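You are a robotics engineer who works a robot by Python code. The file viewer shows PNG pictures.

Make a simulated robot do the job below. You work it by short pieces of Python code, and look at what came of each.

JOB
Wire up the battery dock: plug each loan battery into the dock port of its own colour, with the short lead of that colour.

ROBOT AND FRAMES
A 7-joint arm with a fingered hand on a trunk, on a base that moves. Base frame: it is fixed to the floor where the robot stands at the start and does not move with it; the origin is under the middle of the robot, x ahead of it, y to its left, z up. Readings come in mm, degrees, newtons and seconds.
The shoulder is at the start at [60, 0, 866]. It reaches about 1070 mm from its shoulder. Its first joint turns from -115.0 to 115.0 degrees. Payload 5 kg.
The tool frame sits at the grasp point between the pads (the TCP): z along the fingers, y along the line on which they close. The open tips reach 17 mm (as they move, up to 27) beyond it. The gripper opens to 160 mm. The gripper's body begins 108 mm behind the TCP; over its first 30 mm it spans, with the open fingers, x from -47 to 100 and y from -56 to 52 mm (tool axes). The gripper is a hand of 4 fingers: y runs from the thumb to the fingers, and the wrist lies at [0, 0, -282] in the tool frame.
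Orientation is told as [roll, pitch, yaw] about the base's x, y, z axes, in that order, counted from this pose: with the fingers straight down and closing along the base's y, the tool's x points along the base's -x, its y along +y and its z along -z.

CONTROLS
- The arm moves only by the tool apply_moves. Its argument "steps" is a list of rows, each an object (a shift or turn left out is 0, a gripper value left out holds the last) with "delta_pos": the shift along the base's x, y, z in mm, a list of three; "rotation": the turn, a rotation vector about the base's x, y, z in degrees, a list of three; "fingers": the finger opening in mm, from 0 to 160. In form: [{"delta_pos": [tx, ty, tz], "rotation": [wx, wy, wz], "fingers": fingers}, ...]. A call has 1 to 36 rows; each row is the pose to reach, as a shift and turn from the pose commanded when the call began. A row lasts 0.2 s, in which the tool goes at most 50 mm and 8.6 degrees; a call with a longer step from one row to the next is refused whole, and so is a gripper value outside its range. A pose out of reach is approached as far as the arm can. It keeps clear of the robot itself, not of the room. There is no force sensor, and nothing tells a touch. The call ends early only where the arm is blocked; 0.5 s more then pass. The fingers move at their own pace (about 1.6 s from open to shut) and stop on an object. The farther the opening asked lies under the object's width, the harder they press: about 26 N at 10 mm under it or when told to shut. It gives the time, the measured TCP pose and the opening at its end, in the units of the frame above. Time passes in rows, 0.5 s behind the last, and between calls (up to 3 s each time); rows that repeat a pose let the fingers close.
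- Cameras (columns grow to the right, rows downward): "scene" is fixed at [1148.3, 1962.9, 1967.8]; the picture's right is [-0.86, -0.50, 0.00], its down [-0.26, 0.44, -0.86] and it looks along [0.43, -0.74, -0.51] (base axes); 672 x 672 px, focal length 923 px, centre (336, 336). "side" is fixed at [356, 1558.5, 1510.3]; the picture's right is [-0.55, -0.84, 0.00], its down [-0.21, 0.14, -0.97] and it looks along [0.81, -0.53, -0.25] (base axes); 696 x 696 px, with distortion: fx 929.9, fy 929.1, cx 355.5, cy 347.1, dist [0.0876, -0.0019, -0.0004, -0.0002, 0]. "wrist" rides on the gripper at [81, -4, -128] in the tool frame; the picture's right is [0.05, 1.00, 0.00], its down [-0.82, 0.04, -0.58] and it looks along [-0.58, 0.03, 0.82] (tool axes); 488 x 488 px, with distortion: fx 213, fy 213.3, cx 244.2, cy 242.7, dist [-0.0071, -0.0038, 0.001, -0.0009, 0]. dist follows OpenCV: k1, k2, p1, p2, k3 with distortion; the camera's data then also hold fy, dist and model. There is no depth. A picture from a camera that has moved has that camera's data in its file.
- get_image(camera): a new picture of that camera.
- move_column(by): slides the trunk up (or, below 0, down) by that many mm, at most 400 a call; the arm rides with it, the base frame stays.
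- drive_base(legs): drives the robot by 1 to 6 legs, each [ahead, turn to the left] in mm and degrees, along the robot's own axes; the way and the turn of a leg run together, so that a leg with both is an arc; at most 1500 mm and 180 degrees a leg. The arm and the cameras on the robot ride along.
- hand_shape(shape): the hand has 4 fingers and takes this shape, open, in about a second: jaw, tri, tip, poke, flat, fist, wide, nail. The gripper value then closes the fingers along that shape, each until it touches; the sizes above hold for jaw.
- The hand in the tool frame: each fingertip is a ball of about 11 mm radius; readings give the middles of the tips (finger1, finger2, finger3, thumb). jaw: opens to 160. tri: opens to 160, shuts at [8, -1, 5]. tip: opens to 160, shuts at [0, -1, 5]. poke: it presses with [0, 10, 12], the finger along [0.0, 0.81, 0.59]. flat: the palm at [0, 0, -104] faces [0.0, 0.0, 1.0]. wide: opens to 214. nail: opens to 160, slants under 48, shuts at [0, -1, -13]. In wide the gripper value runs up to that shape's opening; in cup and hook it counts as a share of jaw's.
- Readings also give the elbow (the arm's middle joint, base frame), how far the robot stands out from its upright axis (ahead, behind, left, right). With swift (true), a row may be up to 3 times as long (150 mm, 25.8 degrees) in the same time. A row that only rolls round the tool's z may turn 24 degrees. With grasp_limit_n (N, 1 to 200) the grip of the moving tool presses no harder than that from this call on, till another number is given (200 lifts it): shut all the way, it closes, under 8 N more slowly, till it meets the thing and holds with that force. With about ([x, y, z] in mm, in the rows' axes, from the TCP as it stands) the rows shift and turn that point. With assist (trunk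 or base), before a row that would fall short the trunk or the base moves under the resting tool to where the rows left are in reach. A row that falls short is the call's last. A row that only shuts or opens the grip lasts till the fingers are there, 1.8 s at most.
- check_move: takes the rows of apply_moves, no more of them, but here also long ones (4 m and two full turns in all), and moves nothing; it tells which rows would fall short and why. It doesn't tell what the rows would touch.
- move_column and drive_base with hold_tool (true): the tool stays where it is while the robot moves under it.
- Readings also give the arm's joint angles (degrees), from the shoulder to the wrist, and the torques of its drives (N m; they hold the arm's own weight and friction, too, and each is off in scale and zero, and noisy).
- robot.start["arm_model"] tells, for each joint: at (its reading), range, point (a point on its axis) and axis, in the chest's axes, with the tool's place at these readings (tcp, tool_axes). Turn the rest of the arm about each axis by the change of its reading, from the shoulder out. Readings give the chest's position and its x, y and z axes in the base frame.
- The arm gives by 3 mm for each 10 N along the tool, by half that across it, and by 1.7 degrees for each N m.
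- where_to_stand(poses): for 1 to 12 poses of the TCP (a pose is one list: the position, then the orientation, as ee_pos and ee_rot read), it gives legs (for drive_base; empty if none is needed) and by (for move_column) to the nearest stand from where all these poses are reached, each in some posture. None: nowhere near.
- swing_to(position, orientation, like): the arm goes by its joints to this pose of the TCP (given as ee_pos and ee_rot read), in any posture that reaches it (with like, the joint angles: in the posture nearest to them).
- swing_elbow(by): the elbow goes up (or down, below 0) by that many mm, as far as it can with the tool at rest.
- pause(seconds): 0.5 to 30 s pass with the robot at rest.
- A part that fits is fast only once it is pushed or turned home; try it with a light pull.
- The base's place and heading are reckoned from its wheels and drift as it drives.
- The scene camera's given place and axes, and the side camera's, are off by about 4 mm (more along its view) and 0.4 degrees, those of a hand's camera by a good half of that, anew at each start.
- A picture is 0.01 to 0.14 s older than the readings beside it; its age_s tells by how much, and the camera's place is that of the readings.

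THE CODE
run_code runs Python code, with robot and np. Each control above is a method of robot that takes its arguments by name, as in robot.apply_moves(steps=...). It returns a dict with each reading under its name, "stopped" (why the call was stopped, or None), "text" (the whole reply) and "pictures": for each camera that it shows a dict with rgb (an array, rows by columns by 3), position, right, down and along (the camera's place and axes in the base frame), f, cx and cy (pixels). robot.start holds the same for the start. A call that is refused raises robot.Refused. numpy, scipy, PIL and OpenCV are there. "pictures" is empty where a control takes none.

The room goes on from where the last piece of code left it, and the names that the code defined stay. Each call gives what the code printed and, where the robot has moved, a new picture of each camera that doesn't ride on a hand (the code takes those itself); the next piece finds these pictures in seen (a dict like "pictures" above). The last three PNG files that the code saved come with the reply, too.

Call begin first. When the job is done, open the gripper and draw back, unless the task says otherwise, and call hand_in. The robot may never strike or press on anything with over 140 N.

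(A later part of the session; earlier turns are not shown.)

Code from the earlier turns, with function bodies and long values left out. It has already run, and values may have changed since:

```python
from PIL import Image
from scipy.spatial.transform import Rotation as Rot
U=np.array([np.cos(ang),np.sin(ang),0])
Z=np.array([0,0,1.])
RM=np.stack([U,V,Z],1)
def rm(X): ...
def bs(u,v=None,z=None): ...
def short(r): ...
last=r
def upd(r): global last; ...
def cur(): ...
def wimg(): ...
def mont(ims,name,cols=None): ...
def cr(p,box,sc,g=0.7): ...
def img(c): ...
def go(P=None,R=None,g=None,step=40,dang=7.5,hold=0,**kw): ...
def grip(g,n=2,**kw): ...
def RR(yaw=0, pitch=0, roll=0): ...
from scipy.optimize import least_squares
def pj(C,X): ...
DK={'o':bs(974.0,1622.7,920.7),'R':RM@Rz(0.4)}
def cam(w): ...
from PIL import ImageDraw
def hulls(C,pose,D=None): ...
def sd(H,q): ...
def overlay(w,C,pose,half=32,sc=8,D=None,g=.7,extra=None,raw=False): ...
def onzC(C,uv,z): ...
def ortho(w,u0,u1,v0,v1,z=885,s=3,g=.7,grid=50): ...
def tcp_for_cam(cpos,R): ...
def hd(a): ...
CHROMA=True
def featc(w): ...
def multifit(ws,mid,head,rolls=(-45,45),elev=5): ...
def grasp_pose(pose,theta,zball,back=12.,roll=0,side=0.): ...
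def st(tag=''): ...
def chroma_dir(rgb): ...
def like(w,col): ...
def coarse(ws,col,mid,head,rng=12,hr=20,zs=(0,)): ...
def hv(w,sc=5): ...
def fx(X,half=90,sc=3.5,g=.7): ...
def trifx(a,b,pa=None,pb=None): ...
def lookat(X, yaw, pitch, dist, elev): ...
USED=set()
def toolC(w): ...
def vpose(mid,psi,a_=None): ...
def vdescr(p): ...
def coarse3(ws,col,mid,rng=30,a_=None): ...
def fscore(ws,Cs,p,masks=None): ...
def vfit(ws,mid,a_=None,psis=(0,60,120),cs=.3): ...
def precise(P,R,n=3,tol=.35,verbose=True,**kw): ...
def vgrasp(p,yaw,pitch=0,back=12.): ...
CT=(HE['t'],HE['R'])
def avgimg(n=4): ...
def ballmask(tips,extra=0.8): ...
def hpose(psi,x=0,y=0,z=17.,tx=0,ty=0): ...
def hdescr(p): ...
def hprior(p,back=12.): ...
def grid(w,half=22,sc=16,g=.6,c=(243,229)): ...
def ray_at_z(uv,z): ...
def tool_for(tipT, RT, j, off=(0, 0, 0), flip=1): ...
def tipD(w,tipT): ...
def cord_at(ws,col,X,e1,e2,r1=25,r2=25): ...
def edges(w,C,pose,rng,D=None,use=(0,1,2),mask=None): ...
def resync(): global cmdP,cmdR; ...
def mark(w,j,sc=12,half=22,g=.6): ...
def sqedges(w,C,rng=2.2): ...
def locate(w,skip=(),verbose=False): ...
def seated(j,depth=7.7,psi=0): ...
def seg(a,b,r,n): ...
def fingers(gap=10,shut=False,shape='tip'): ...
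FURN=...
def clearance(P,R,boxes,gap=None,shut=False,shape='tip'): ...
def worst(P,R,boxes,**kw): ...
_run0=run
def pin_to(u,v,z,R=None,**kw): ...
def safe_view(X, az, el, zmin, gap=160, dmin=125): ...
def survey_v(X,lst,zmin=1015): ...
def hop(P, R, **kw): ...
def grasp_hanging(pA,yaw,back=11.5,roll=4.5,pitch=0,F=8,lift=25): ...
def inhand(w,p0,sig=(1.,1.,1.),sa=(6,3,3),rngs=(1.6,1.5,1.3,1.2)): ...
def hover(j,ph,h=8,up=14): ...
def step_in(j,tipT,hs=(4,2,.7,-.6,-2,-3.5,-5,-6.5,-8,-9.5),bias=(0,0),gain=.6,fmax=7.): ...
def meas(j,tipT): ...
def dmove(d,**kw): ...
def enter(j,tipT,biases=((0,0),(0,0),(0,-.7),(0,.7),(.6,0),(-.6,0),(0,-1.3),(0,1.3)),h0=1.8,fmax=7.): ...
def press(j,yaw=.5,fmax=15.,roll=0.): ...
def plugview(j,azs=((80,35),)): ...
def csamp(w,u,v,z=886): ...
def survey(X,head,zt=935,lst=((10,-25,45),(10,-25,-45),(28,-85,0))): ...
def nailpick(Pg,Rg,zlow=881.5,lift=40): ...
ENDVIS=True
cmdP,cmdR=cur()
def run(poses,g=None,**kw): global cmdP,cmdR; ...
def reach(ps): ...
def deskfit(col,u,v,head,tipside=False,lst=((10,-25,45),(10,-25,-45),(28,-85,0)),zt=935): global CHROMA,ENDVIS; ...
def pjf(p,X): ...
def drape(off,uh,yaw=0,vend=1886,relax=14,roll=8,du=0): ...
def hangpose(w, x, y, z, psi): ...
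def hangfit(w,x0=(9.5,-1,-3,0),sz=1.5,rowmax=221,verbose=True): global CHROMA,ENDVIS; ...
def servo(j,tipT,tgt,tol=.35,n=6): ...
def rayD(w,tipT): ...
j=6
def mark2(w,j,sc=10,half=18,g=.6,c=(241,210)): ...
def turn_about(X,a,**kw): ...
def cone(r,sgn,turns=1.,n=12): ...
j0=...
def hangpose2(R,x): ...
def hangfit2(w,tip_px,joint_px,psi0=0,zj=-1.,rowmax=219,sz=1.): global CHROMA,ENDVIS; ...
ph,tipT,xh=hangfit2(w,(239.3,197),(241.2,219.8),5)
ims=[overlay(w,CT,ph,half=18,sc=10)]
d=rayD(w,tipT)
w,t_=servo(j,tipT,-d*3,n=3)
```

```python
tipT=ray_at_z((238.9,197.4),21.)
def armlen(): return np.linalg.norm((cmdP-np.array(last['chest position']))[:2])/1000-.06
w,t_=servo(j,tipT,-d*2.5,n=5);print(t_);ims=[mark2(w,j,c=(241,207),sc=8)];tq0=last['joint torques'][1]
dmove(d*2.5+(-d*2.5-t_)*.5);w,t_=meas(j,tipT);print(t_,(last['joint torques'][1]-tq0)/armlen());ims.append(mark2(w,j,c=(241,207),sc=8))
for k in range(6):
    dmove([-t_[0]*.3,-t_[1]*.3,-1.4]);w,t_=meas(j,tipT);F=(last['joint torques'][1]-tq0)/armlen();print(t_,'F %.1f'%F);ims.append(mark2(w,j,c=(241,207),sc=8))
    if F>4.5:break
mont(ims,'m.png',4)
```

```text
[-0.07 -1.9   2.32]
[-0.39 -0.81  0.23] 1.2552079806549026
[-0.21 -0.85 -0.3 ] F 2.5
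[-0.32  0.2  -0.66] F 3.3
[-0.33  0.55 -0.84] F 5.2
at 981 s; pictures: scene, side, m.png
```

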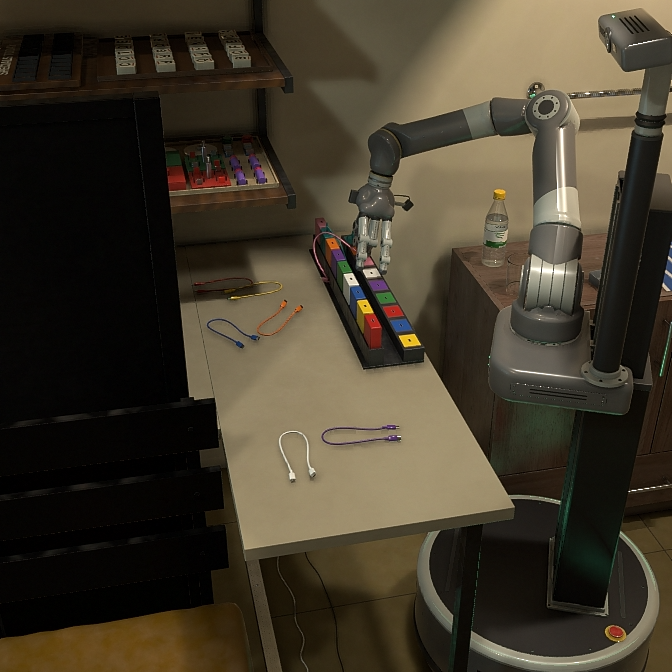

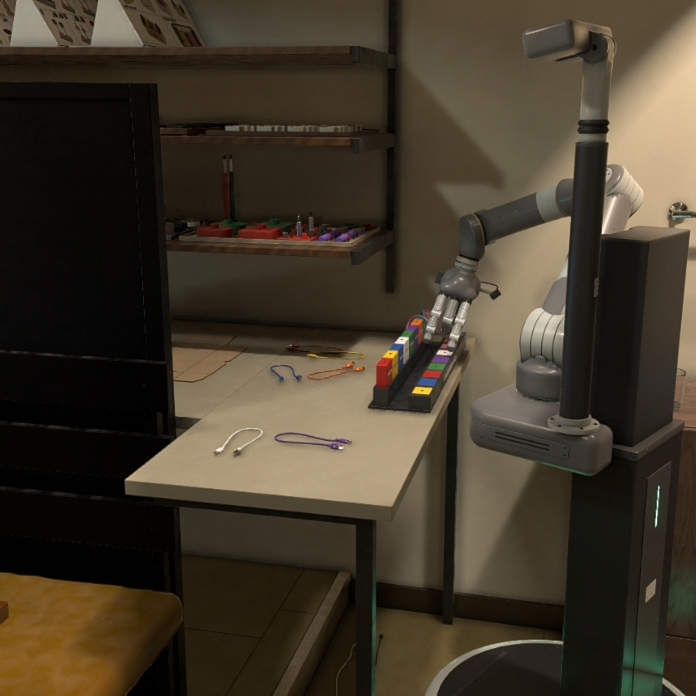

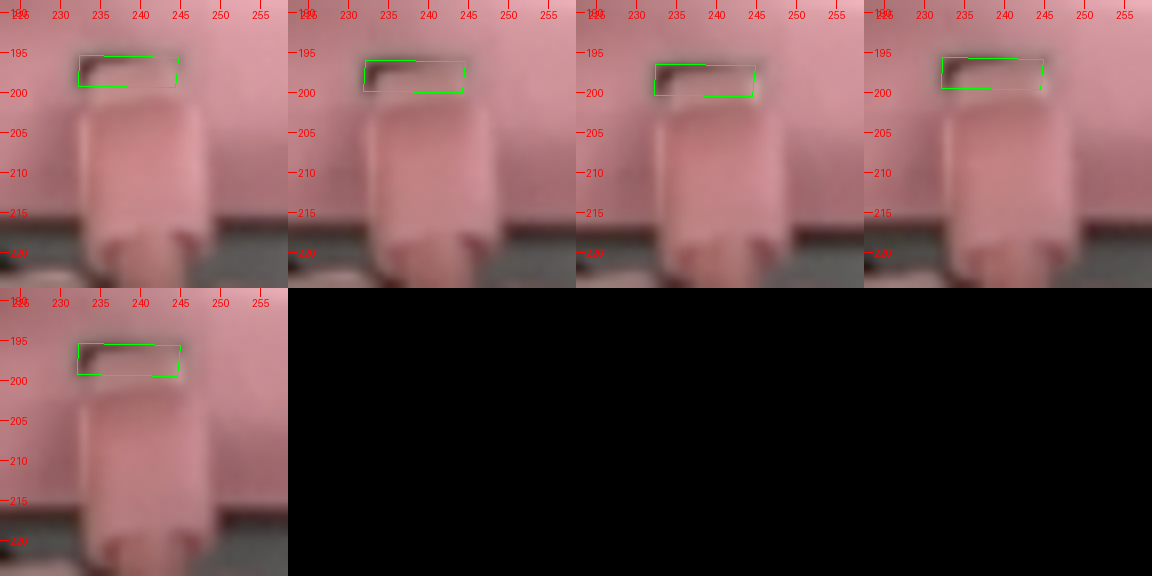

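```python
def relF(): return (last['joint torques'][1]-tq0)/armlen()
dmove([0,0,4]);dmove([0,-2,3]);go(hold=3);w,t_=meas(j,tipT);ims=[mark2(w,j,c=(241,207),sc=9)]
w,t_=servo(j,tipT,-d*2.2+[.2,0,0],n=8,tol=.25);print(t_,relF());ims.append(mark2(w,j,c=(241,207),sc=9))
dmove([0,.8,-2.2]);w,t_=meas(j,tipT);print(t_,relF());ims.append(mark2(w,j,c=(241,207),sc=9))
dmove([0,.5,-1.]);w,t_=meas(j,tipT);print(t_,relF());ims.append(mark2(w,j,c=(241,207),sc=9))
for k in range(4):
    cone(3.5,+1,n=8);w,t_=meas(j,tipT);print(t_,relF());ims.append(mark2(w,j,c=(241,207),sc=9))
mont(ims,'m.png',4)
```

```text
[-0.11 -1.45  2.41] 0.7943938992635643
[-0.92 -1.28  0.62] 1.0706168972487826
[-0.04 -0.45  0.22] 2.7798414430237988
[ 0.55 -0.6   0.11] 2.006924249937285
[ 1.13 -1.53  0.18] 1.0863167958376128
[-0.65 -0.84  0.07] 1.9329276852471566
[ 0.11 -0.82 -0.4 ] 1.933623744676915
at 1004 s; pictures: scene, side, m.png
```

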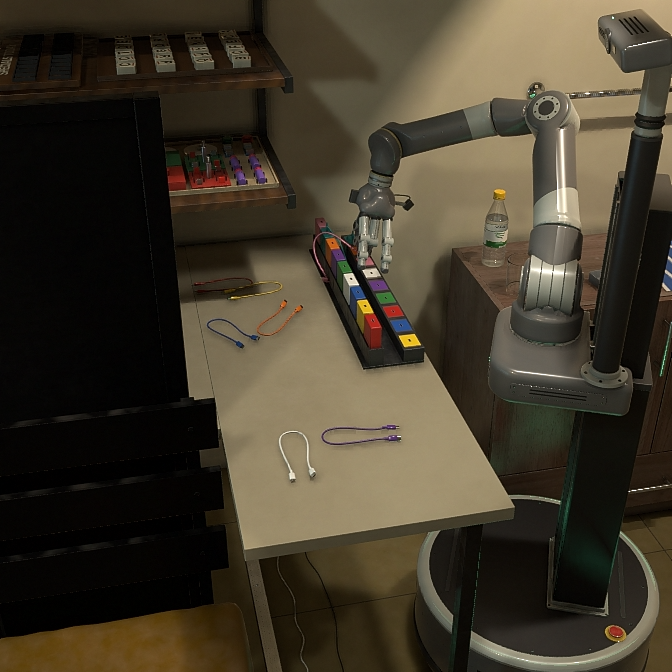

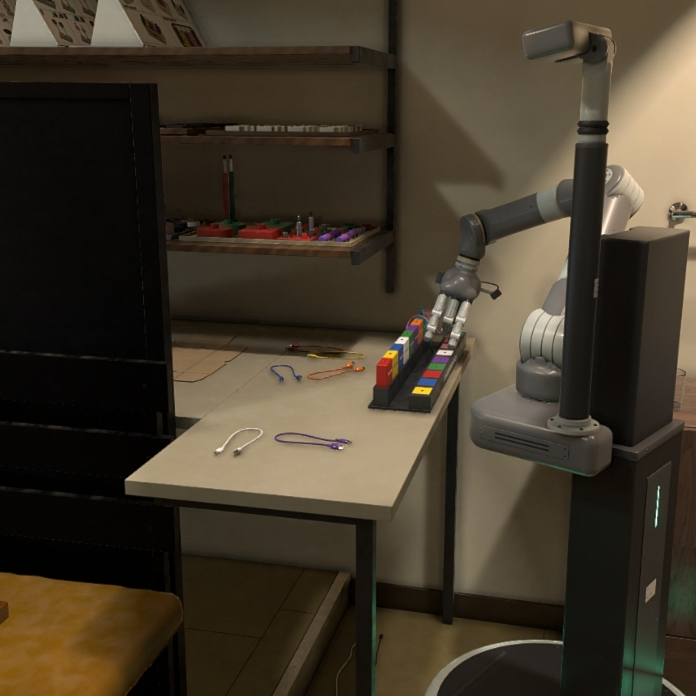

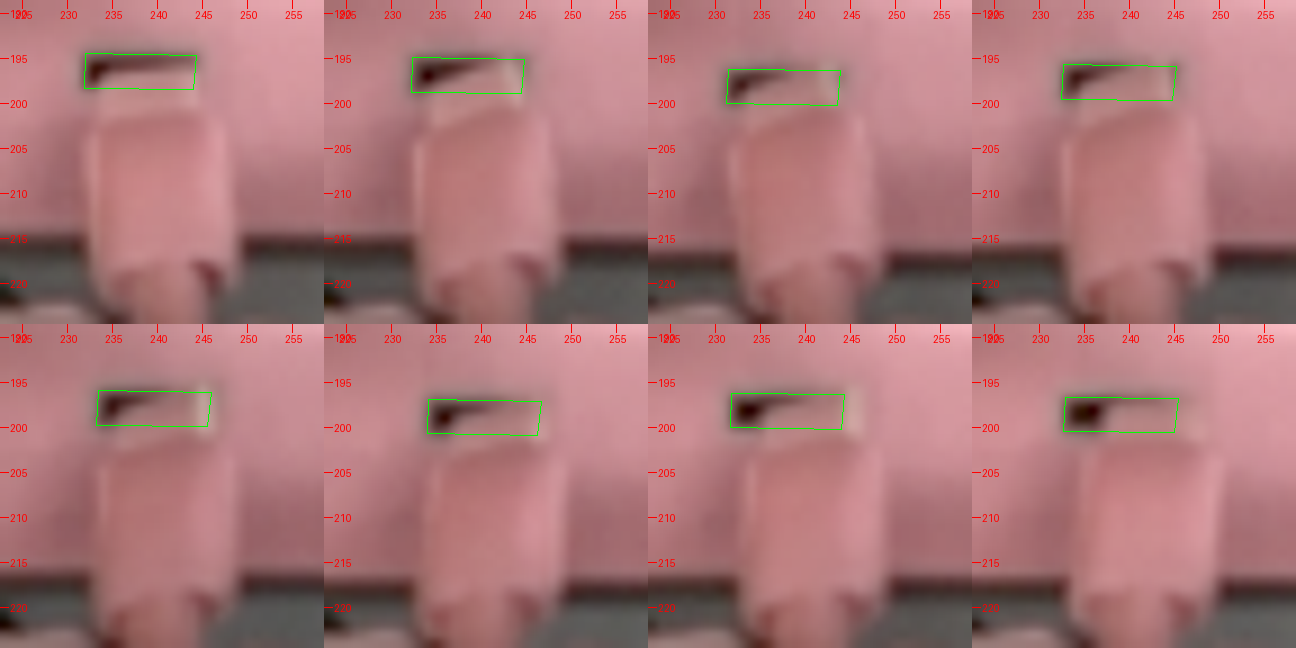

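```python
dmove([0,0,7]);go(hold=3);w,t_=meas(j,tipT);ims=[mark2(w,j,c=(241,205),sc=8,half=22)]
JT=ray_at_z((240.8,219.8),.4);print(JT)
def path(j,T,pts,**kw):
    # move point T (tool) through pts (socket frame), using the last measured offset
    w,t_=meas(j,T);P0=cmdP.copy();ps=[(P0+DK['R']@(np.array(p_,float)-t_),cmdR) for p_ in pts];return run(ps+[ps[-1]],**kw)
w,t_=servo(j,JT,[0,-9,27],n=5,tol=.4);print(t_);tq0=last['joint torques'][1];ims.append(mark2(w,j,c=(241,205),sc=8,half=22))
path(j,JT,[(0,-9,25),(0,-9,23.3)]+[(0,-9+23.1*np.sin(a),23.1*np.cos(a)+.8*np.sin(a)) for a in np.radians([5,10,15,20,25,30])])
w,t_=meas(j,JT);print(t_,relF());ims.append(mark2(w,j,c=(241,205),sc=8,half=22))
for v_ in (5.5,8.5,10.5,12):
    e=np.array([0,v_,20.4])-t_;dmove(e*[.6,1,.6]);w,t_=meas(j,JT);print(t_,relF());ims.append(mark2(w,j,c=(241,205),sc=8,half=22))
mont(ims,'m.png',4)
```

```text
[ 9.61 -2.09  0.4 ]
[-0.35 -8.67 27.37]
[ 0.1   1.56 19.33] 0.38638213994569437
[ 0.36  6.67 20.17] -0.01832723824091922
[-0.46  8.03 19.93] -0.9330299684707849
[ 0.42 10.49 20.51] 0.43778850018934573
[ 0.87 11.39 20.42] -0.4007332337223186
at 1012 s; pictures: scene, side, m.png
```

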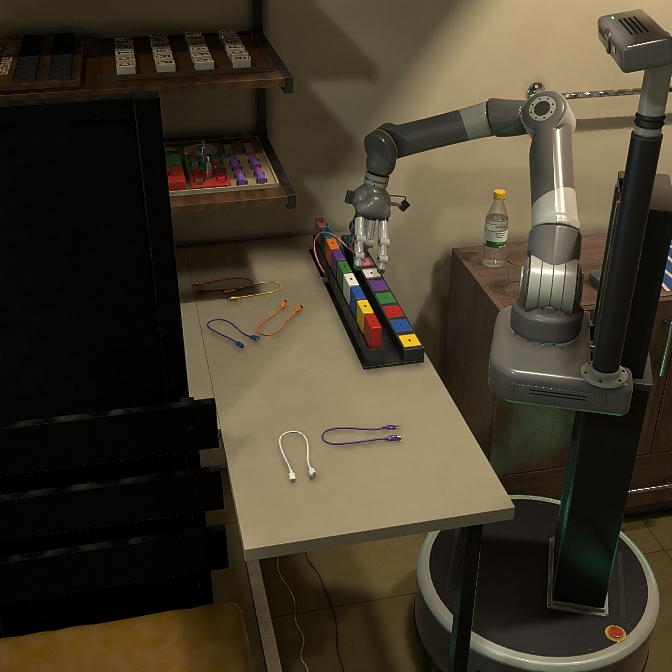

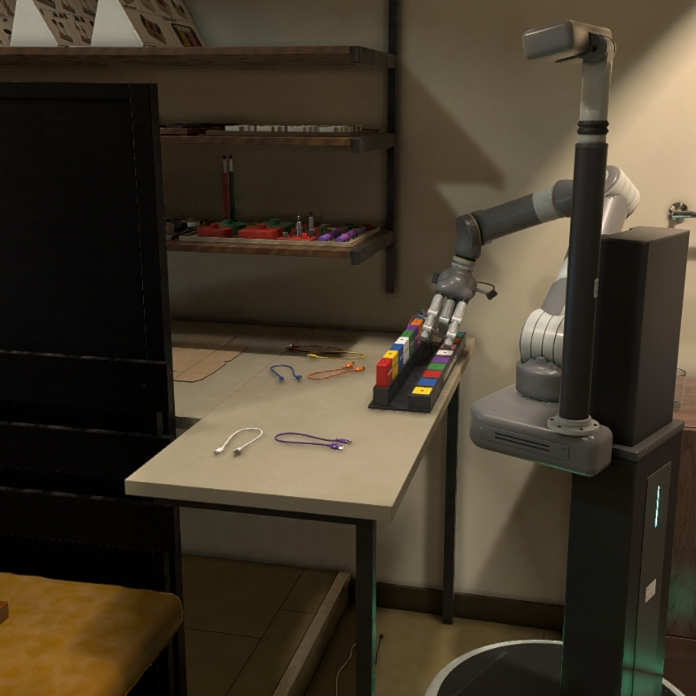

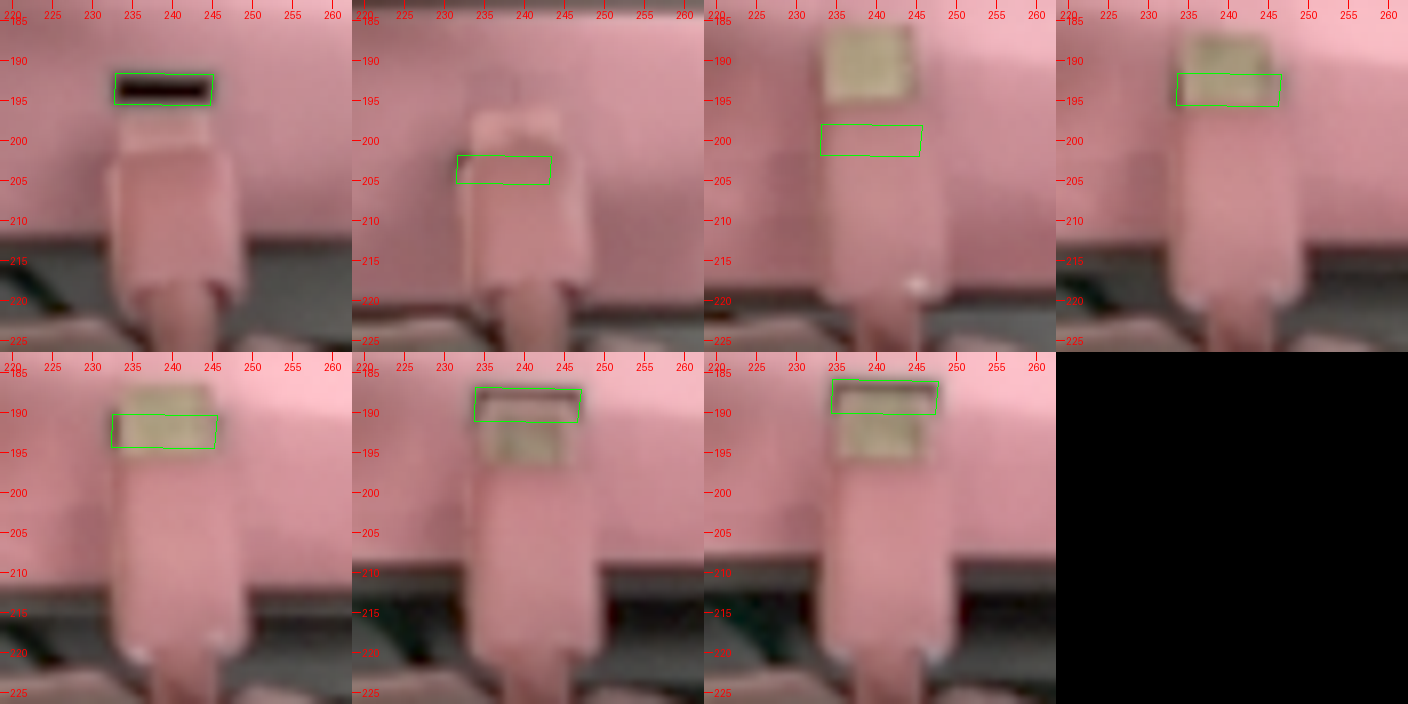

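```python
ims=[]
for v_,h_ in ((8,20.6),(5,20.8),(2.5,20.8),(0,20.7),(0,19.5),(0,18.3)):
    e=np.array([0,v_,h_])-t_;e[2]=np.clip(e[2],-1.4,1);dmove(e*[.5,.9,.8 if v_ else 1]);w,t_=meas(j,JT);print(t_,'%.1f'%relF());ims.append(mark2(w,j,c=(241,205),sc=8,half=22))
    if relF()>6:break
mont(ims,'m.png',3)
```

```text
[-0.61  9.31 20.9 ] 0.4
[-0.06  4.17 21.73] 0.5
[-0.02  2.99 21.2 ] 1.8
[ 0.43 -0.14 20.86] 1.9
[-0.14  0.22 20.48] 3.9
[ 0.21  0.37 20.35] 3.9
at 1017 s; pictures: scene, side, m.png
```

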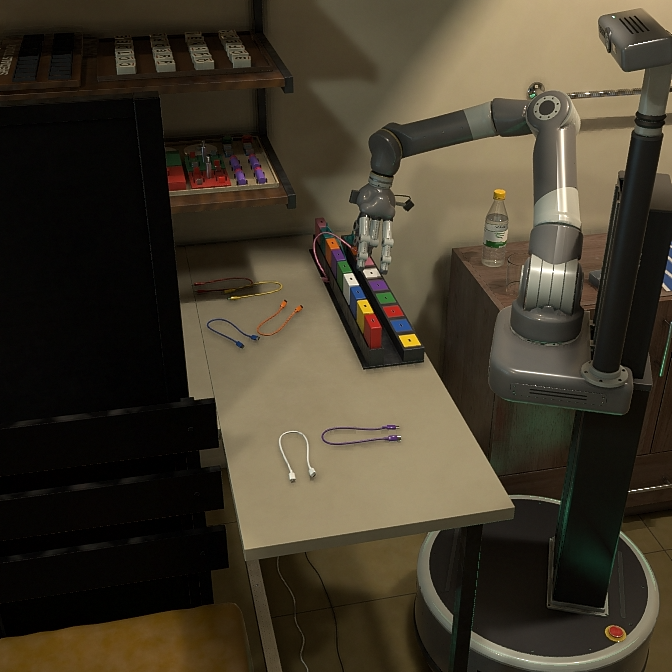

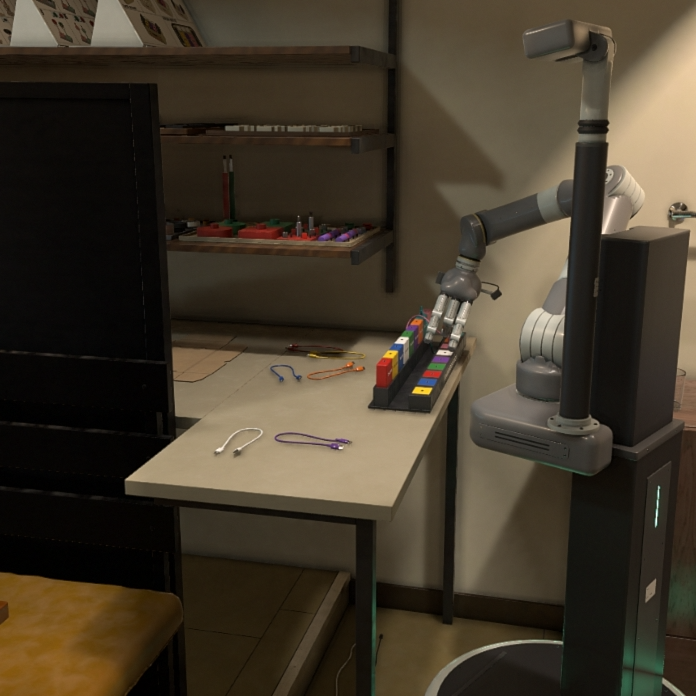

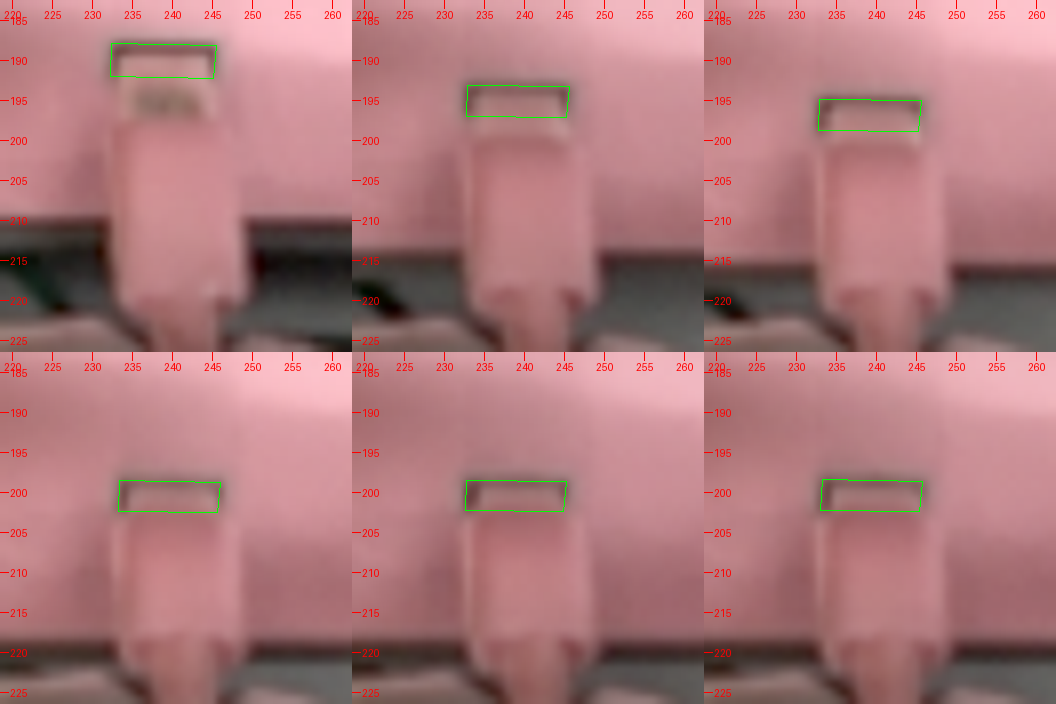

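```python
ims=[]
for k in range(7):
    e=np.array([0,1.4,0])-t_;dmove([e[0]*.5,e[1]*.6,-1.2]);w,t_=meas(j,JT);print(t_,'%.1f'%relF(),last['finger_gap'],last['fingertips'][1],last['fingertips'][3]);ims.append(mark2(w,j,c=(241,210),sc=8,half=22))
    if relF()>10 or t_[2]<15:break
mont(ims,'m.png',4)
```

```text
[ 0.53  0.49 19.45] 3.9 0.1 [0.1, 7.2, -9.8] [-0.1, -12.0, -12.4]
[-0.1   1.09 18.97] 4.2 0.1 [0.1, 7.2, -9.8] [-0.1, -12.0, -12.4]
[ 0.46  1.51 18.24] 5.6 0.1 [0.1, 7.2, -9.8] [-0.1, -12.0, -12.4]
[ 0.16  1.9  16.05] 5.0 0.1 [-0.1, 6.1, -10.3] [-0.1, -12.0, -12.4]
[-0.25  1.29 14.79] 5.2 0.1 [-0.1, 6.1, -10.3] [-0.1, -12.0, -12.4]
at 1020 s; pictures: scene, side, m.png
```

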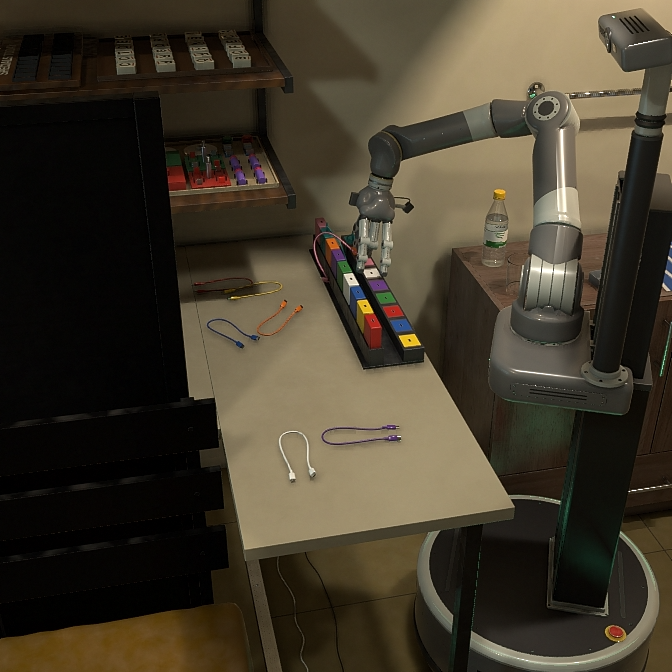

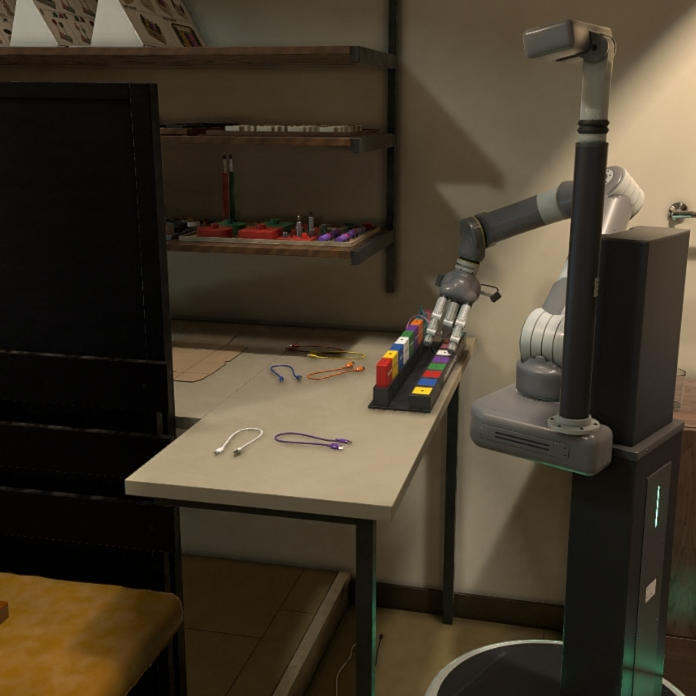

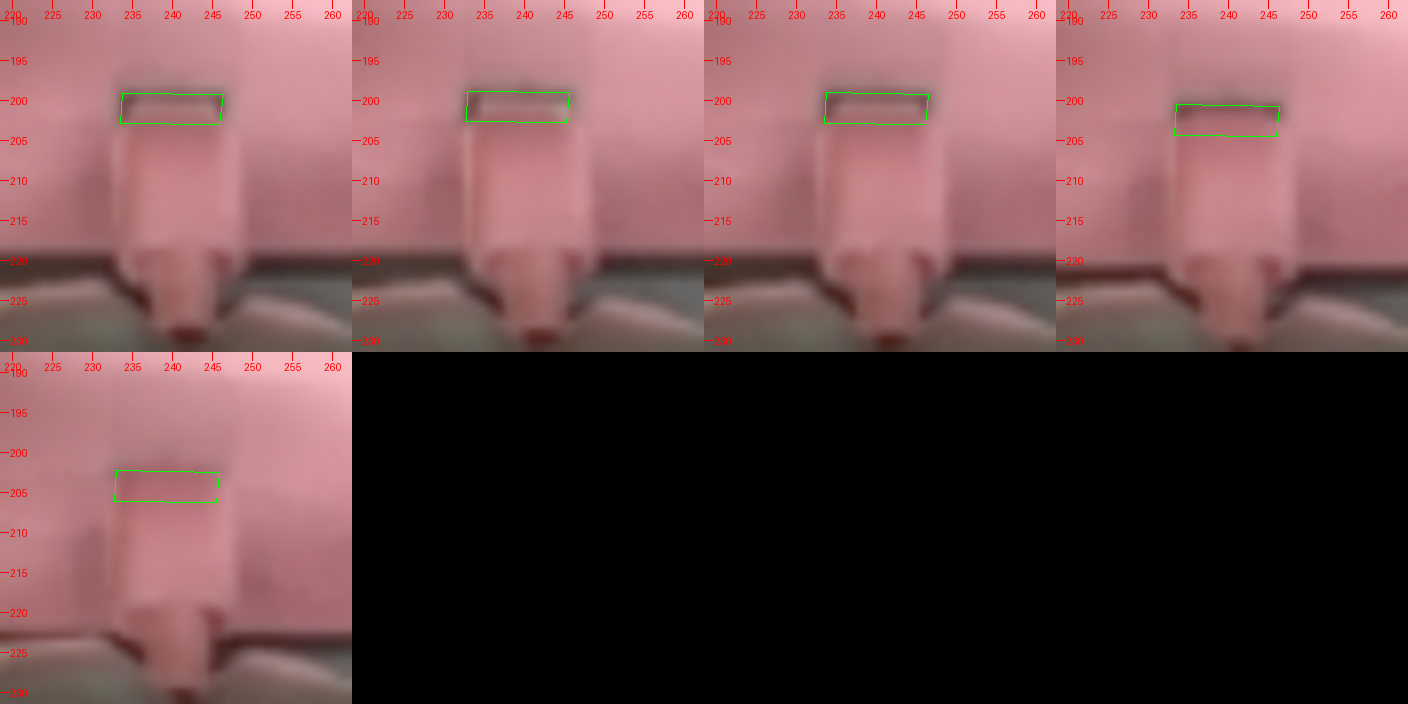

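```python
ims=[]
for k in range(6):
    e=np.array([0,1.4,0])-t_;dmove([e[0]*.4,e[1]*.4,-1.3]);w,t_=meas(j,JT);print(t_,'%.1f'%relF(),last['finger_gap'],last['fingertips'][1],last['fingertips'][3],last['fingertips'][0]);ims.append(mark2(w,j,c=(241,210),sc=8,half=22))
    if relF()>11.5 or t_[2]<11:break
for k in range(5):
    dmove([0,0,2.]);w,t_=meas(j,JT);print('unload',t_,'%.1f'%relF())
    if relF()<1.5:break
ims.append(mark2(w,j,c=(241,210),sc=8,half=22))
mont(ims,'m.png',4)
```

```text
[-0.3   1.77 14.33] 4.9 0.1 [-0.2, 7.7, -10.0] [-0.1, -12.0, -12.4] [30.8, 99.6, 2.0]
[ 0.16  1.74 14.12] 5.8 0.1 [0.6, 7.4, -11.7] [-0.1, -12.1, -14.5] [30.8, 99.6, 2.0]
[ 0.42  1.94 13.8 ] 5.9 0.1 [0.6, 7.4, -11.7] [-0.1, -12.1, -14.5] [30.8, 99.6, 2.0]
[ 0.29  1.89 13.46] 9.9 0.1 [0.6, 7.4, -11.7] [-0.1, -12.1, -14.5] [30.8, 99.6, 2.0]
STOP None err [1.2  1.19 7.87] 0.20000000000000245 [90.5, 46.2, 71.1, 100.7, -52.4, 69.6, -147.2]
[ 0.14  1.05 13.39] 9.5 0.1 [0.6, 7.4, -11.7] [-0.1, -12.1, -14.5] [30.8, 99.6, 2.0]
STOP None err [ 1.07  0.41 10.37] 0.4941682605659575 [90.3, 46.3, 70.9, 100.6, -52.5, 69.5, -147.0]
Traceback (most recent call last):
  File "code143", line 3, in <module>
    e=np.array([0,1.4,0])-t_;dmove([e[0]*.4,e[1]*.4,-1.3]);w,t_=meas(j,JT);print(t_,'%.1f'%relF(),last['finger_gap'],last['fingertips'][1],last['fingertips'][3],last['fingertips'][0]);ims.append(mark2(w,j,c=(241,210),sc=8,half=22))
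                             ~~~~~^^^^^^^^^^^^^^^^^^^^^^^^
  File "code86", line 4, in dmove
    def dmove(d,**kw): return go(cmdP+DK['R']@np.array(d,float),step=2.5,hold=1,**kw)
                              ~~^^^^^^^^^^^^^^^^^^^^^^^^^^^^^^^^^^^^^^^^^^^^^^^^^^^^^
  File "code6", line 34, in go
    return run(ps+[ps[-1]]*hold,g,**kw)
  File "code104", line 11, in run
    cmdP,cmdR=P,R;raise RuntimeError('fell short')
                  ^^^^^^^^^^^^^^^^^^^^^^^^^^^^^^^^
RuntimeError: fell short
at 1023 s; pictures: scene, side
```

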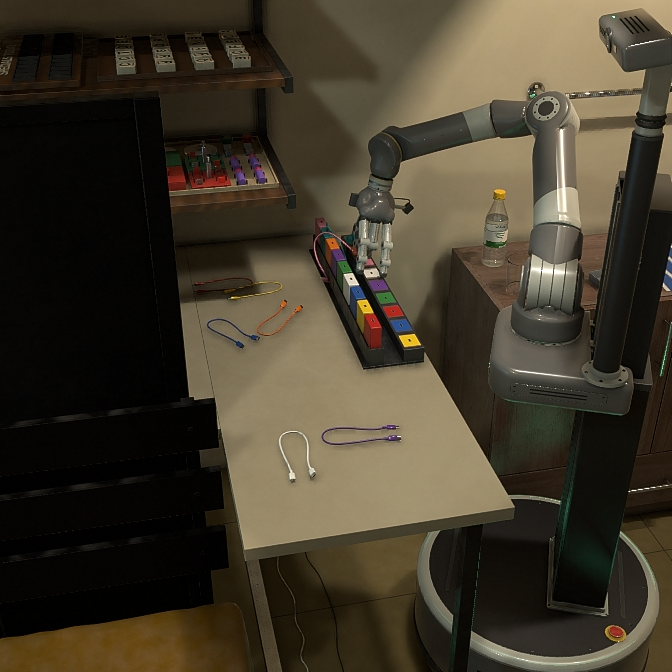

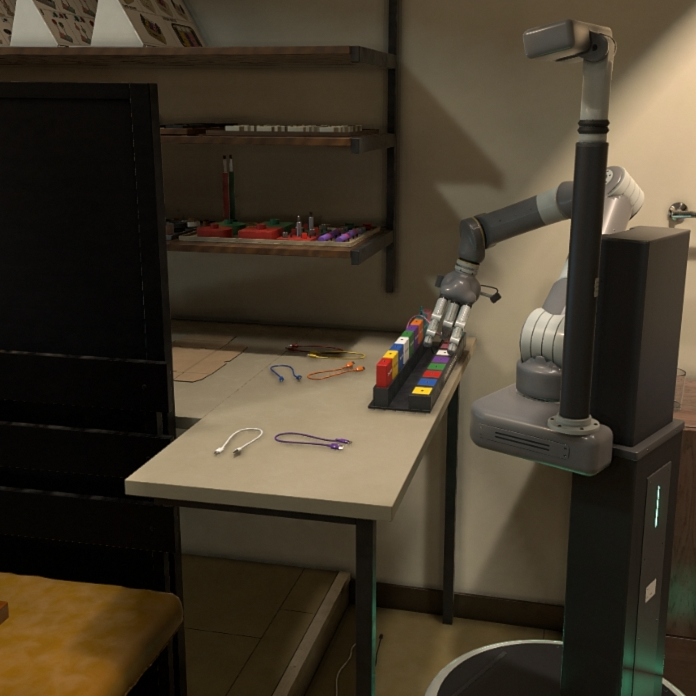

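```python
def run(poses,g=None,**kw):
    global cmdP,cmdR
    for P,R in poses:
        k,d,s_=worst(P,R,FURN,gap=max(g or 0,last['finger_gap']))
        if d<8: raise RuntimeError(f'too close to {k} {d} {s_} at {rm(P)}')
    r=_run0(poses,g,**kw)
    P,R=cur()
    if np.linalg.norm(P-cmdP)>15 or np.degrees(Rot.from_matrix(R@cmdR.T).magnitude())>3.5:
        cmdP,cmdR=P,R;raise RuntimeError('fell short')
    return r
w,t_=meas(j,JT);print(t_,'%.1f'%relF())
for k in range(7):
    dmove([0,0,2.]);w,t_=meas(j,JT);print('unload',t_,'%.1f'%relF())
    if relF()<1.3 or t_[2]>15.6:break
ims=[mark2(w,j,c=(241,210),sc=8,half=22)]
grip(18,4,grasp_limit_n=200);USED.add(6);resync()
go(cmdP+Z*25,step=6);go(cmdP+Z*40,step=15,hold=1);resync()
ims+=plugview(6,azs=((75,35),))
mont(ims,'m.png');mont(fx(bs(1380,1690,950),half=45,sc=7),'f.png')
```

```text
[ 0.45  1.61 12.72] 10.7
unload [ 0.35  1.53 12.84] 10.5
unload [ 0.13  1.33 13.14] 8.2
unload [-0.12  1.15 13.44] 6.6
STOP None err [ 0.55  0.3  -8.1 ] 0.5899875466671403 [90.4, 46.1, 71.1, 100.6, -52.3, 70.0, -147.3]
unload [-0.24  1.16 13.84] 4.0
STOP None err [ -0.35  -0.22 -10.3 ] 0.5823606953411421 [90.5, 46.1, 71.1, 100.6, -52.2, 70.1, -147.4]
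unload [-0.69  1.14 14.37] 1.4
STOP None err [ -0.48  -0.37 -11.8 ] 0.6147216040025539 [90.6, 46.1, 71.2, 100.5, -52.1, 70.3, -147.6]
unload [-0.92  0.93 14.93] 1.0
at 1035 s; pictures: scene, side, m.png, f.png
```

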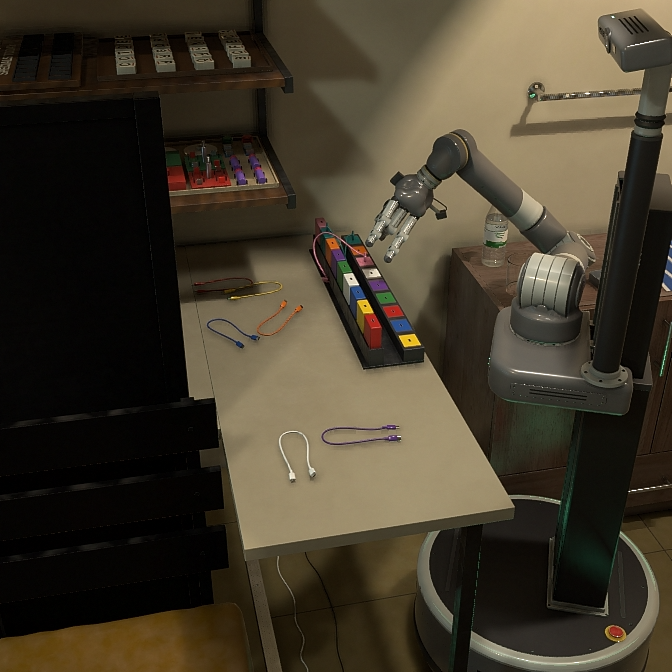

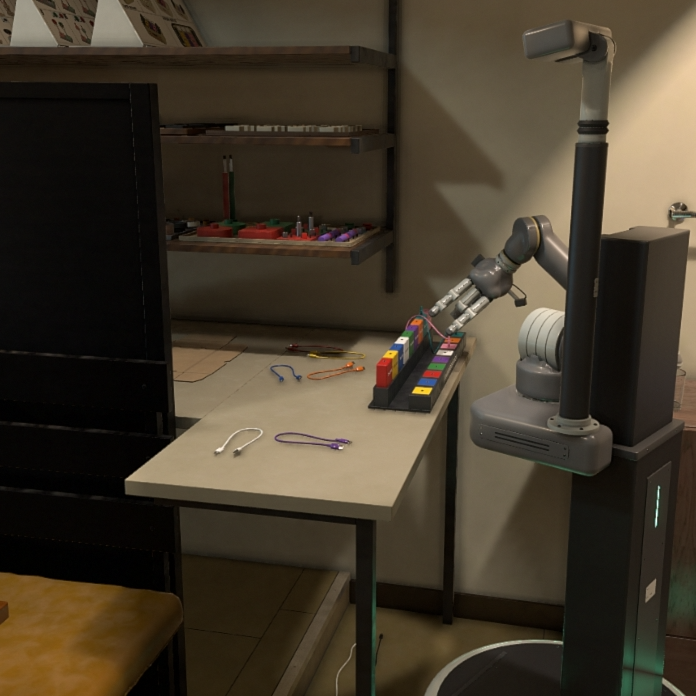

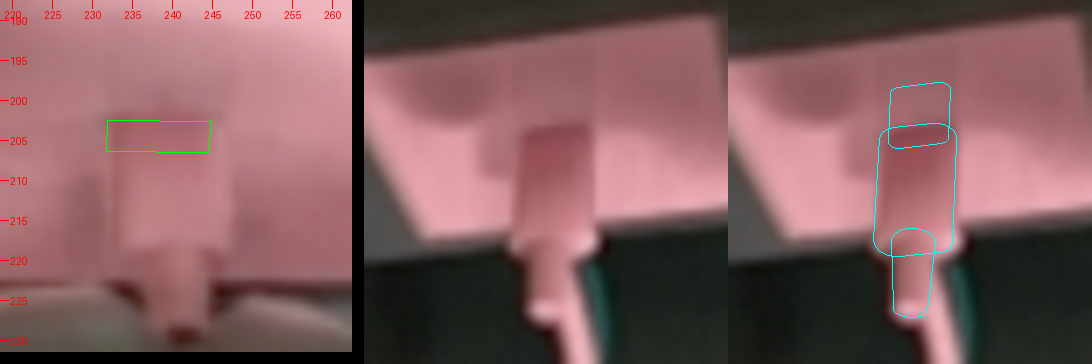

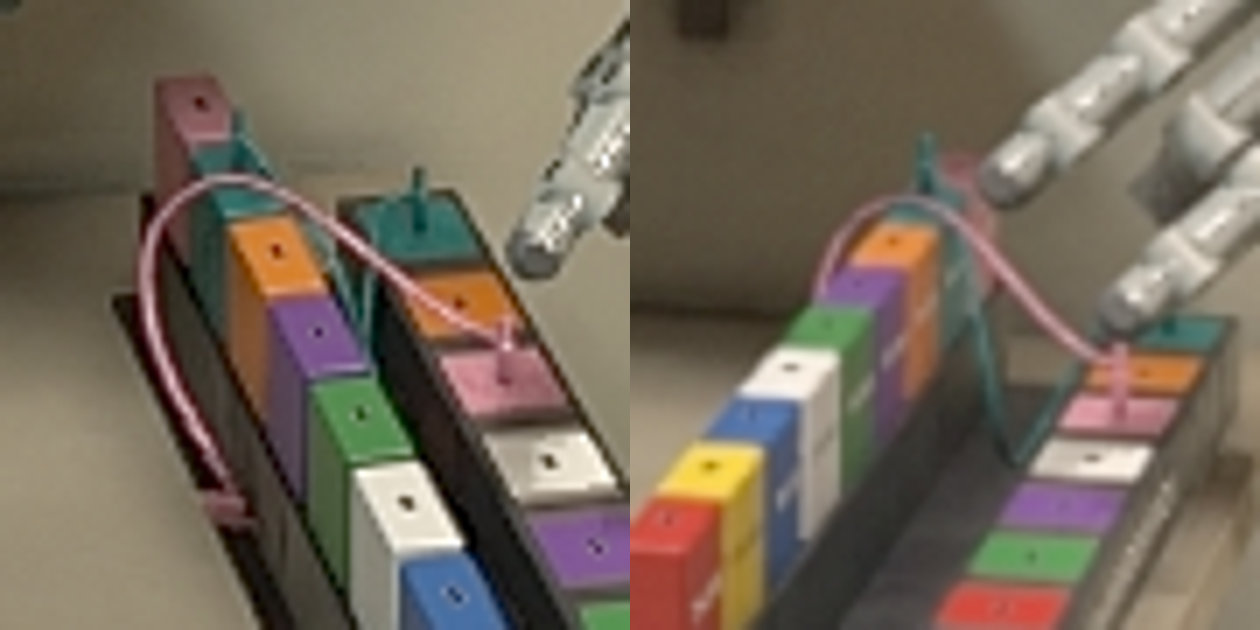

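```python
print('elbow',rm(np.array(last['elbow'])))
def elbow_up():
    global cmdP,cmdR
    upd(robot.swing_elbow(by=300));print('elbow',rm(np.array(last['elbow'])),last['joint angles'])
elbow_up();resync()
def run(poses,g=None,**kw):
    global cmdP,cmdR
    for P,R in poses:
        k,d,s_=worst(P,R,FURN,gap=max(g or 0,last['finger_gap']))
        if d<8: raise RuntimeError(f'too close to {k} {d} {s_} at {rm(P)}')
    r=_run0(poses,g,**kw)
    P,R=cur()
    if np.linalg.norm(P-cmdP)>15 or np.degrees(Rot.from_matrix(R@cmdR.T).magnitude())>3.5:
        cmdP,cmdR=P,R;raise RuntimeError('fell short')
    if last['elbow'][2]<1200: print('ELBOW LOW',rm(np.array(last['elbow'])))
    return r
ws=[]
for u_,v_ in ((1340,1700),(1450,1700)):
    hop(bs(u_,v_,1045),RR(-8,0));w=wimg();locate(w);ws.append(w)
pts=[]
for v_ in (1650,1660,1670,1680,1690,1700):
    Xc,s_=cord_at(ws,'pink',bs(1395,v_,970),U,Z,22,25);print(rm(Xc),s_);pts.append(Xc)
def dots(w,Xs,box,sc):
    im=Image.fromarray(cr(w,box,sc));d=ImageDraw.Draw(im)
    for X in Xs:
        q=(pj(cam(w),X)-box[:2]+.5)*sc;d.ellipse([q[0]-2,q[1]-2,q[0]+2,q[1]+2],fill=(0,255,0))
    return np.array(im)
mont([dots(w,pts,(144,80,344,280),3.5) for w in ws],'m.png')
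```

```text
elbow [1218.78 1147.17  956.8 ]
elbow [1188.78 1087.13 1064.2 ] [111.9, 92.4, 115.1, 121.5, -104.6, 86.4, -113.8]
[1374.  1650.   951.5] 0.9790079636632172
[1381.  1660.   958.5] 0.9717414601959466
[1388.5 1670.   965. ] 0.9579140087559177
[1373. 1680.  995.] 0.9999963010731977
[1377.  1690.   968.5] 1.0
[1373. 1700.  945.] 1.0
at 1039 s; pictures: scene, side, m.png
```

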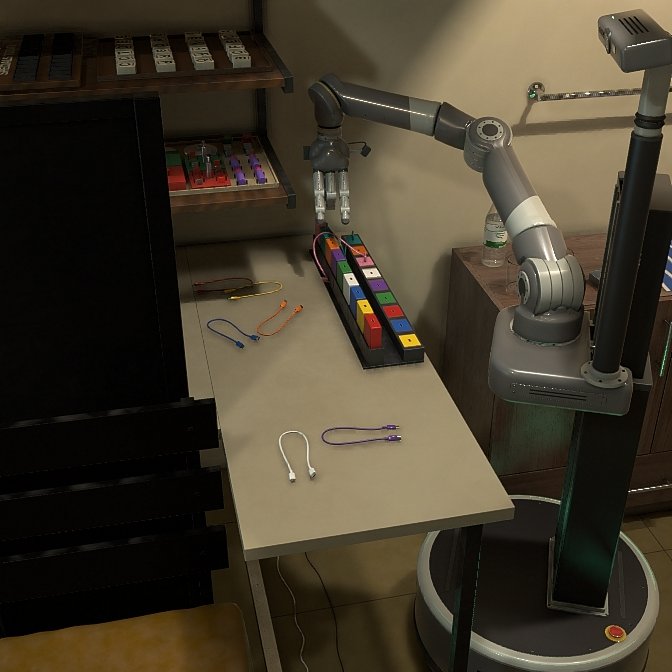

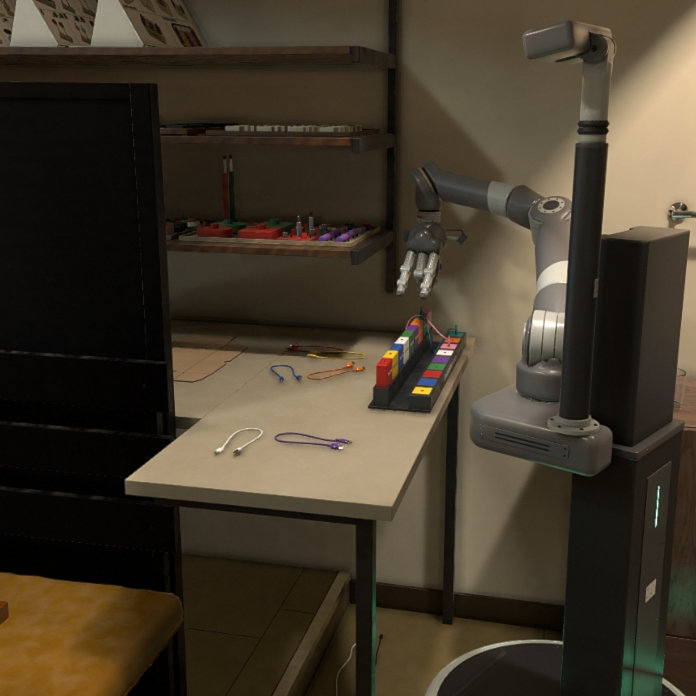

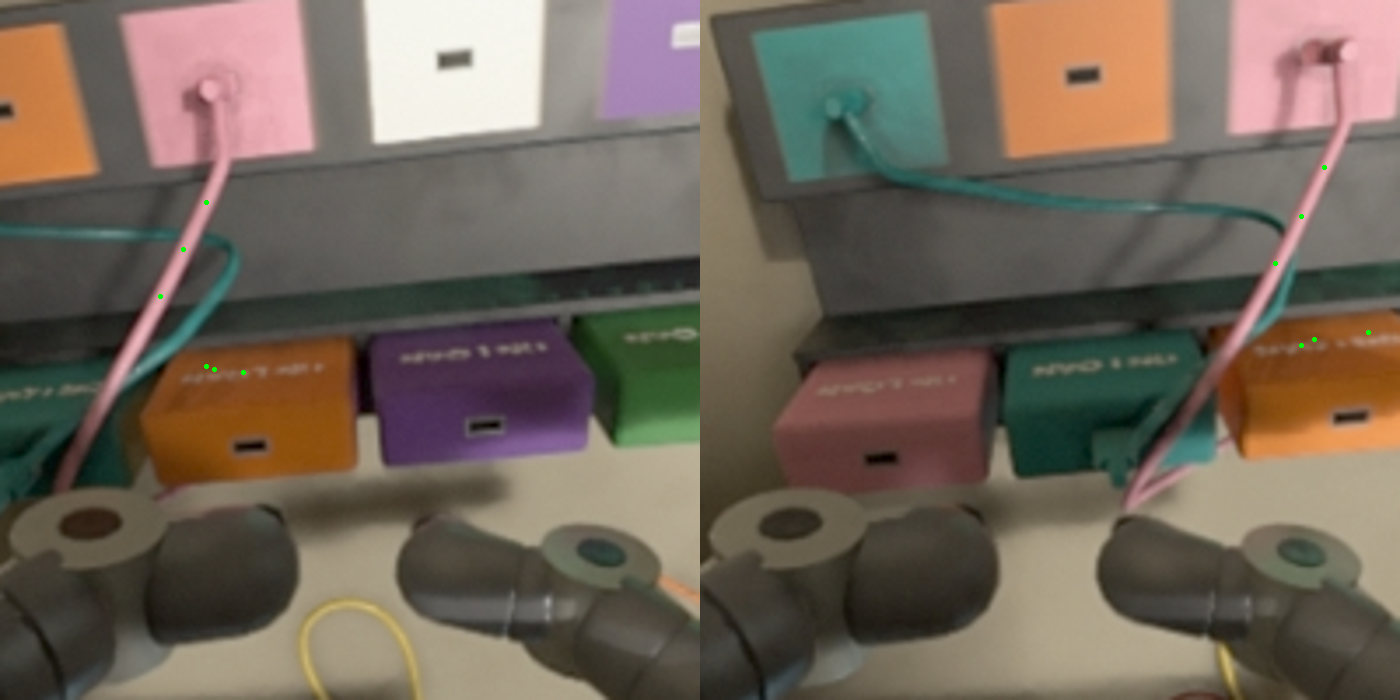

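```python
short(last);print(rm(np.array(last['elbow'])))
hop(bs(1200,1700,1080),RR(-30,0));hop(bs(900,1800,1080),RR(-60,0))
p0=robot.start['pictures'];pn={c:img(c) for c in ('scene','side')}
mont([cr(p,(440,170,672,400),3) for p in (p0['scene'],pn['scene'])]+[cr(p,(596,280,696,510),3) for p in (p0['side'],pn['side'])],'m.png',2)
```

```text
{'stopped': None, 'clock': 1039.2, 'ee_pos': [2232.2, 92.9, 1043.4], 'ee_rot': [0.1, -0.2, 35.0], 'finger_gap': 17.9, 'joint angles': [66.3, 59.8, 82.4, 62.4, -100.7, 120.5, -152.1], 'robot x, y, heading': [1536.9, 239.5, 18.1], 'elbow': [1847.6, 31.0, 1254.9], 'chest position': [1537.4, 238.6, 1063.5]}
[1234.99 1374.55 1254.9 ]
at 1043 s; pictures: scene, side, m.png
```

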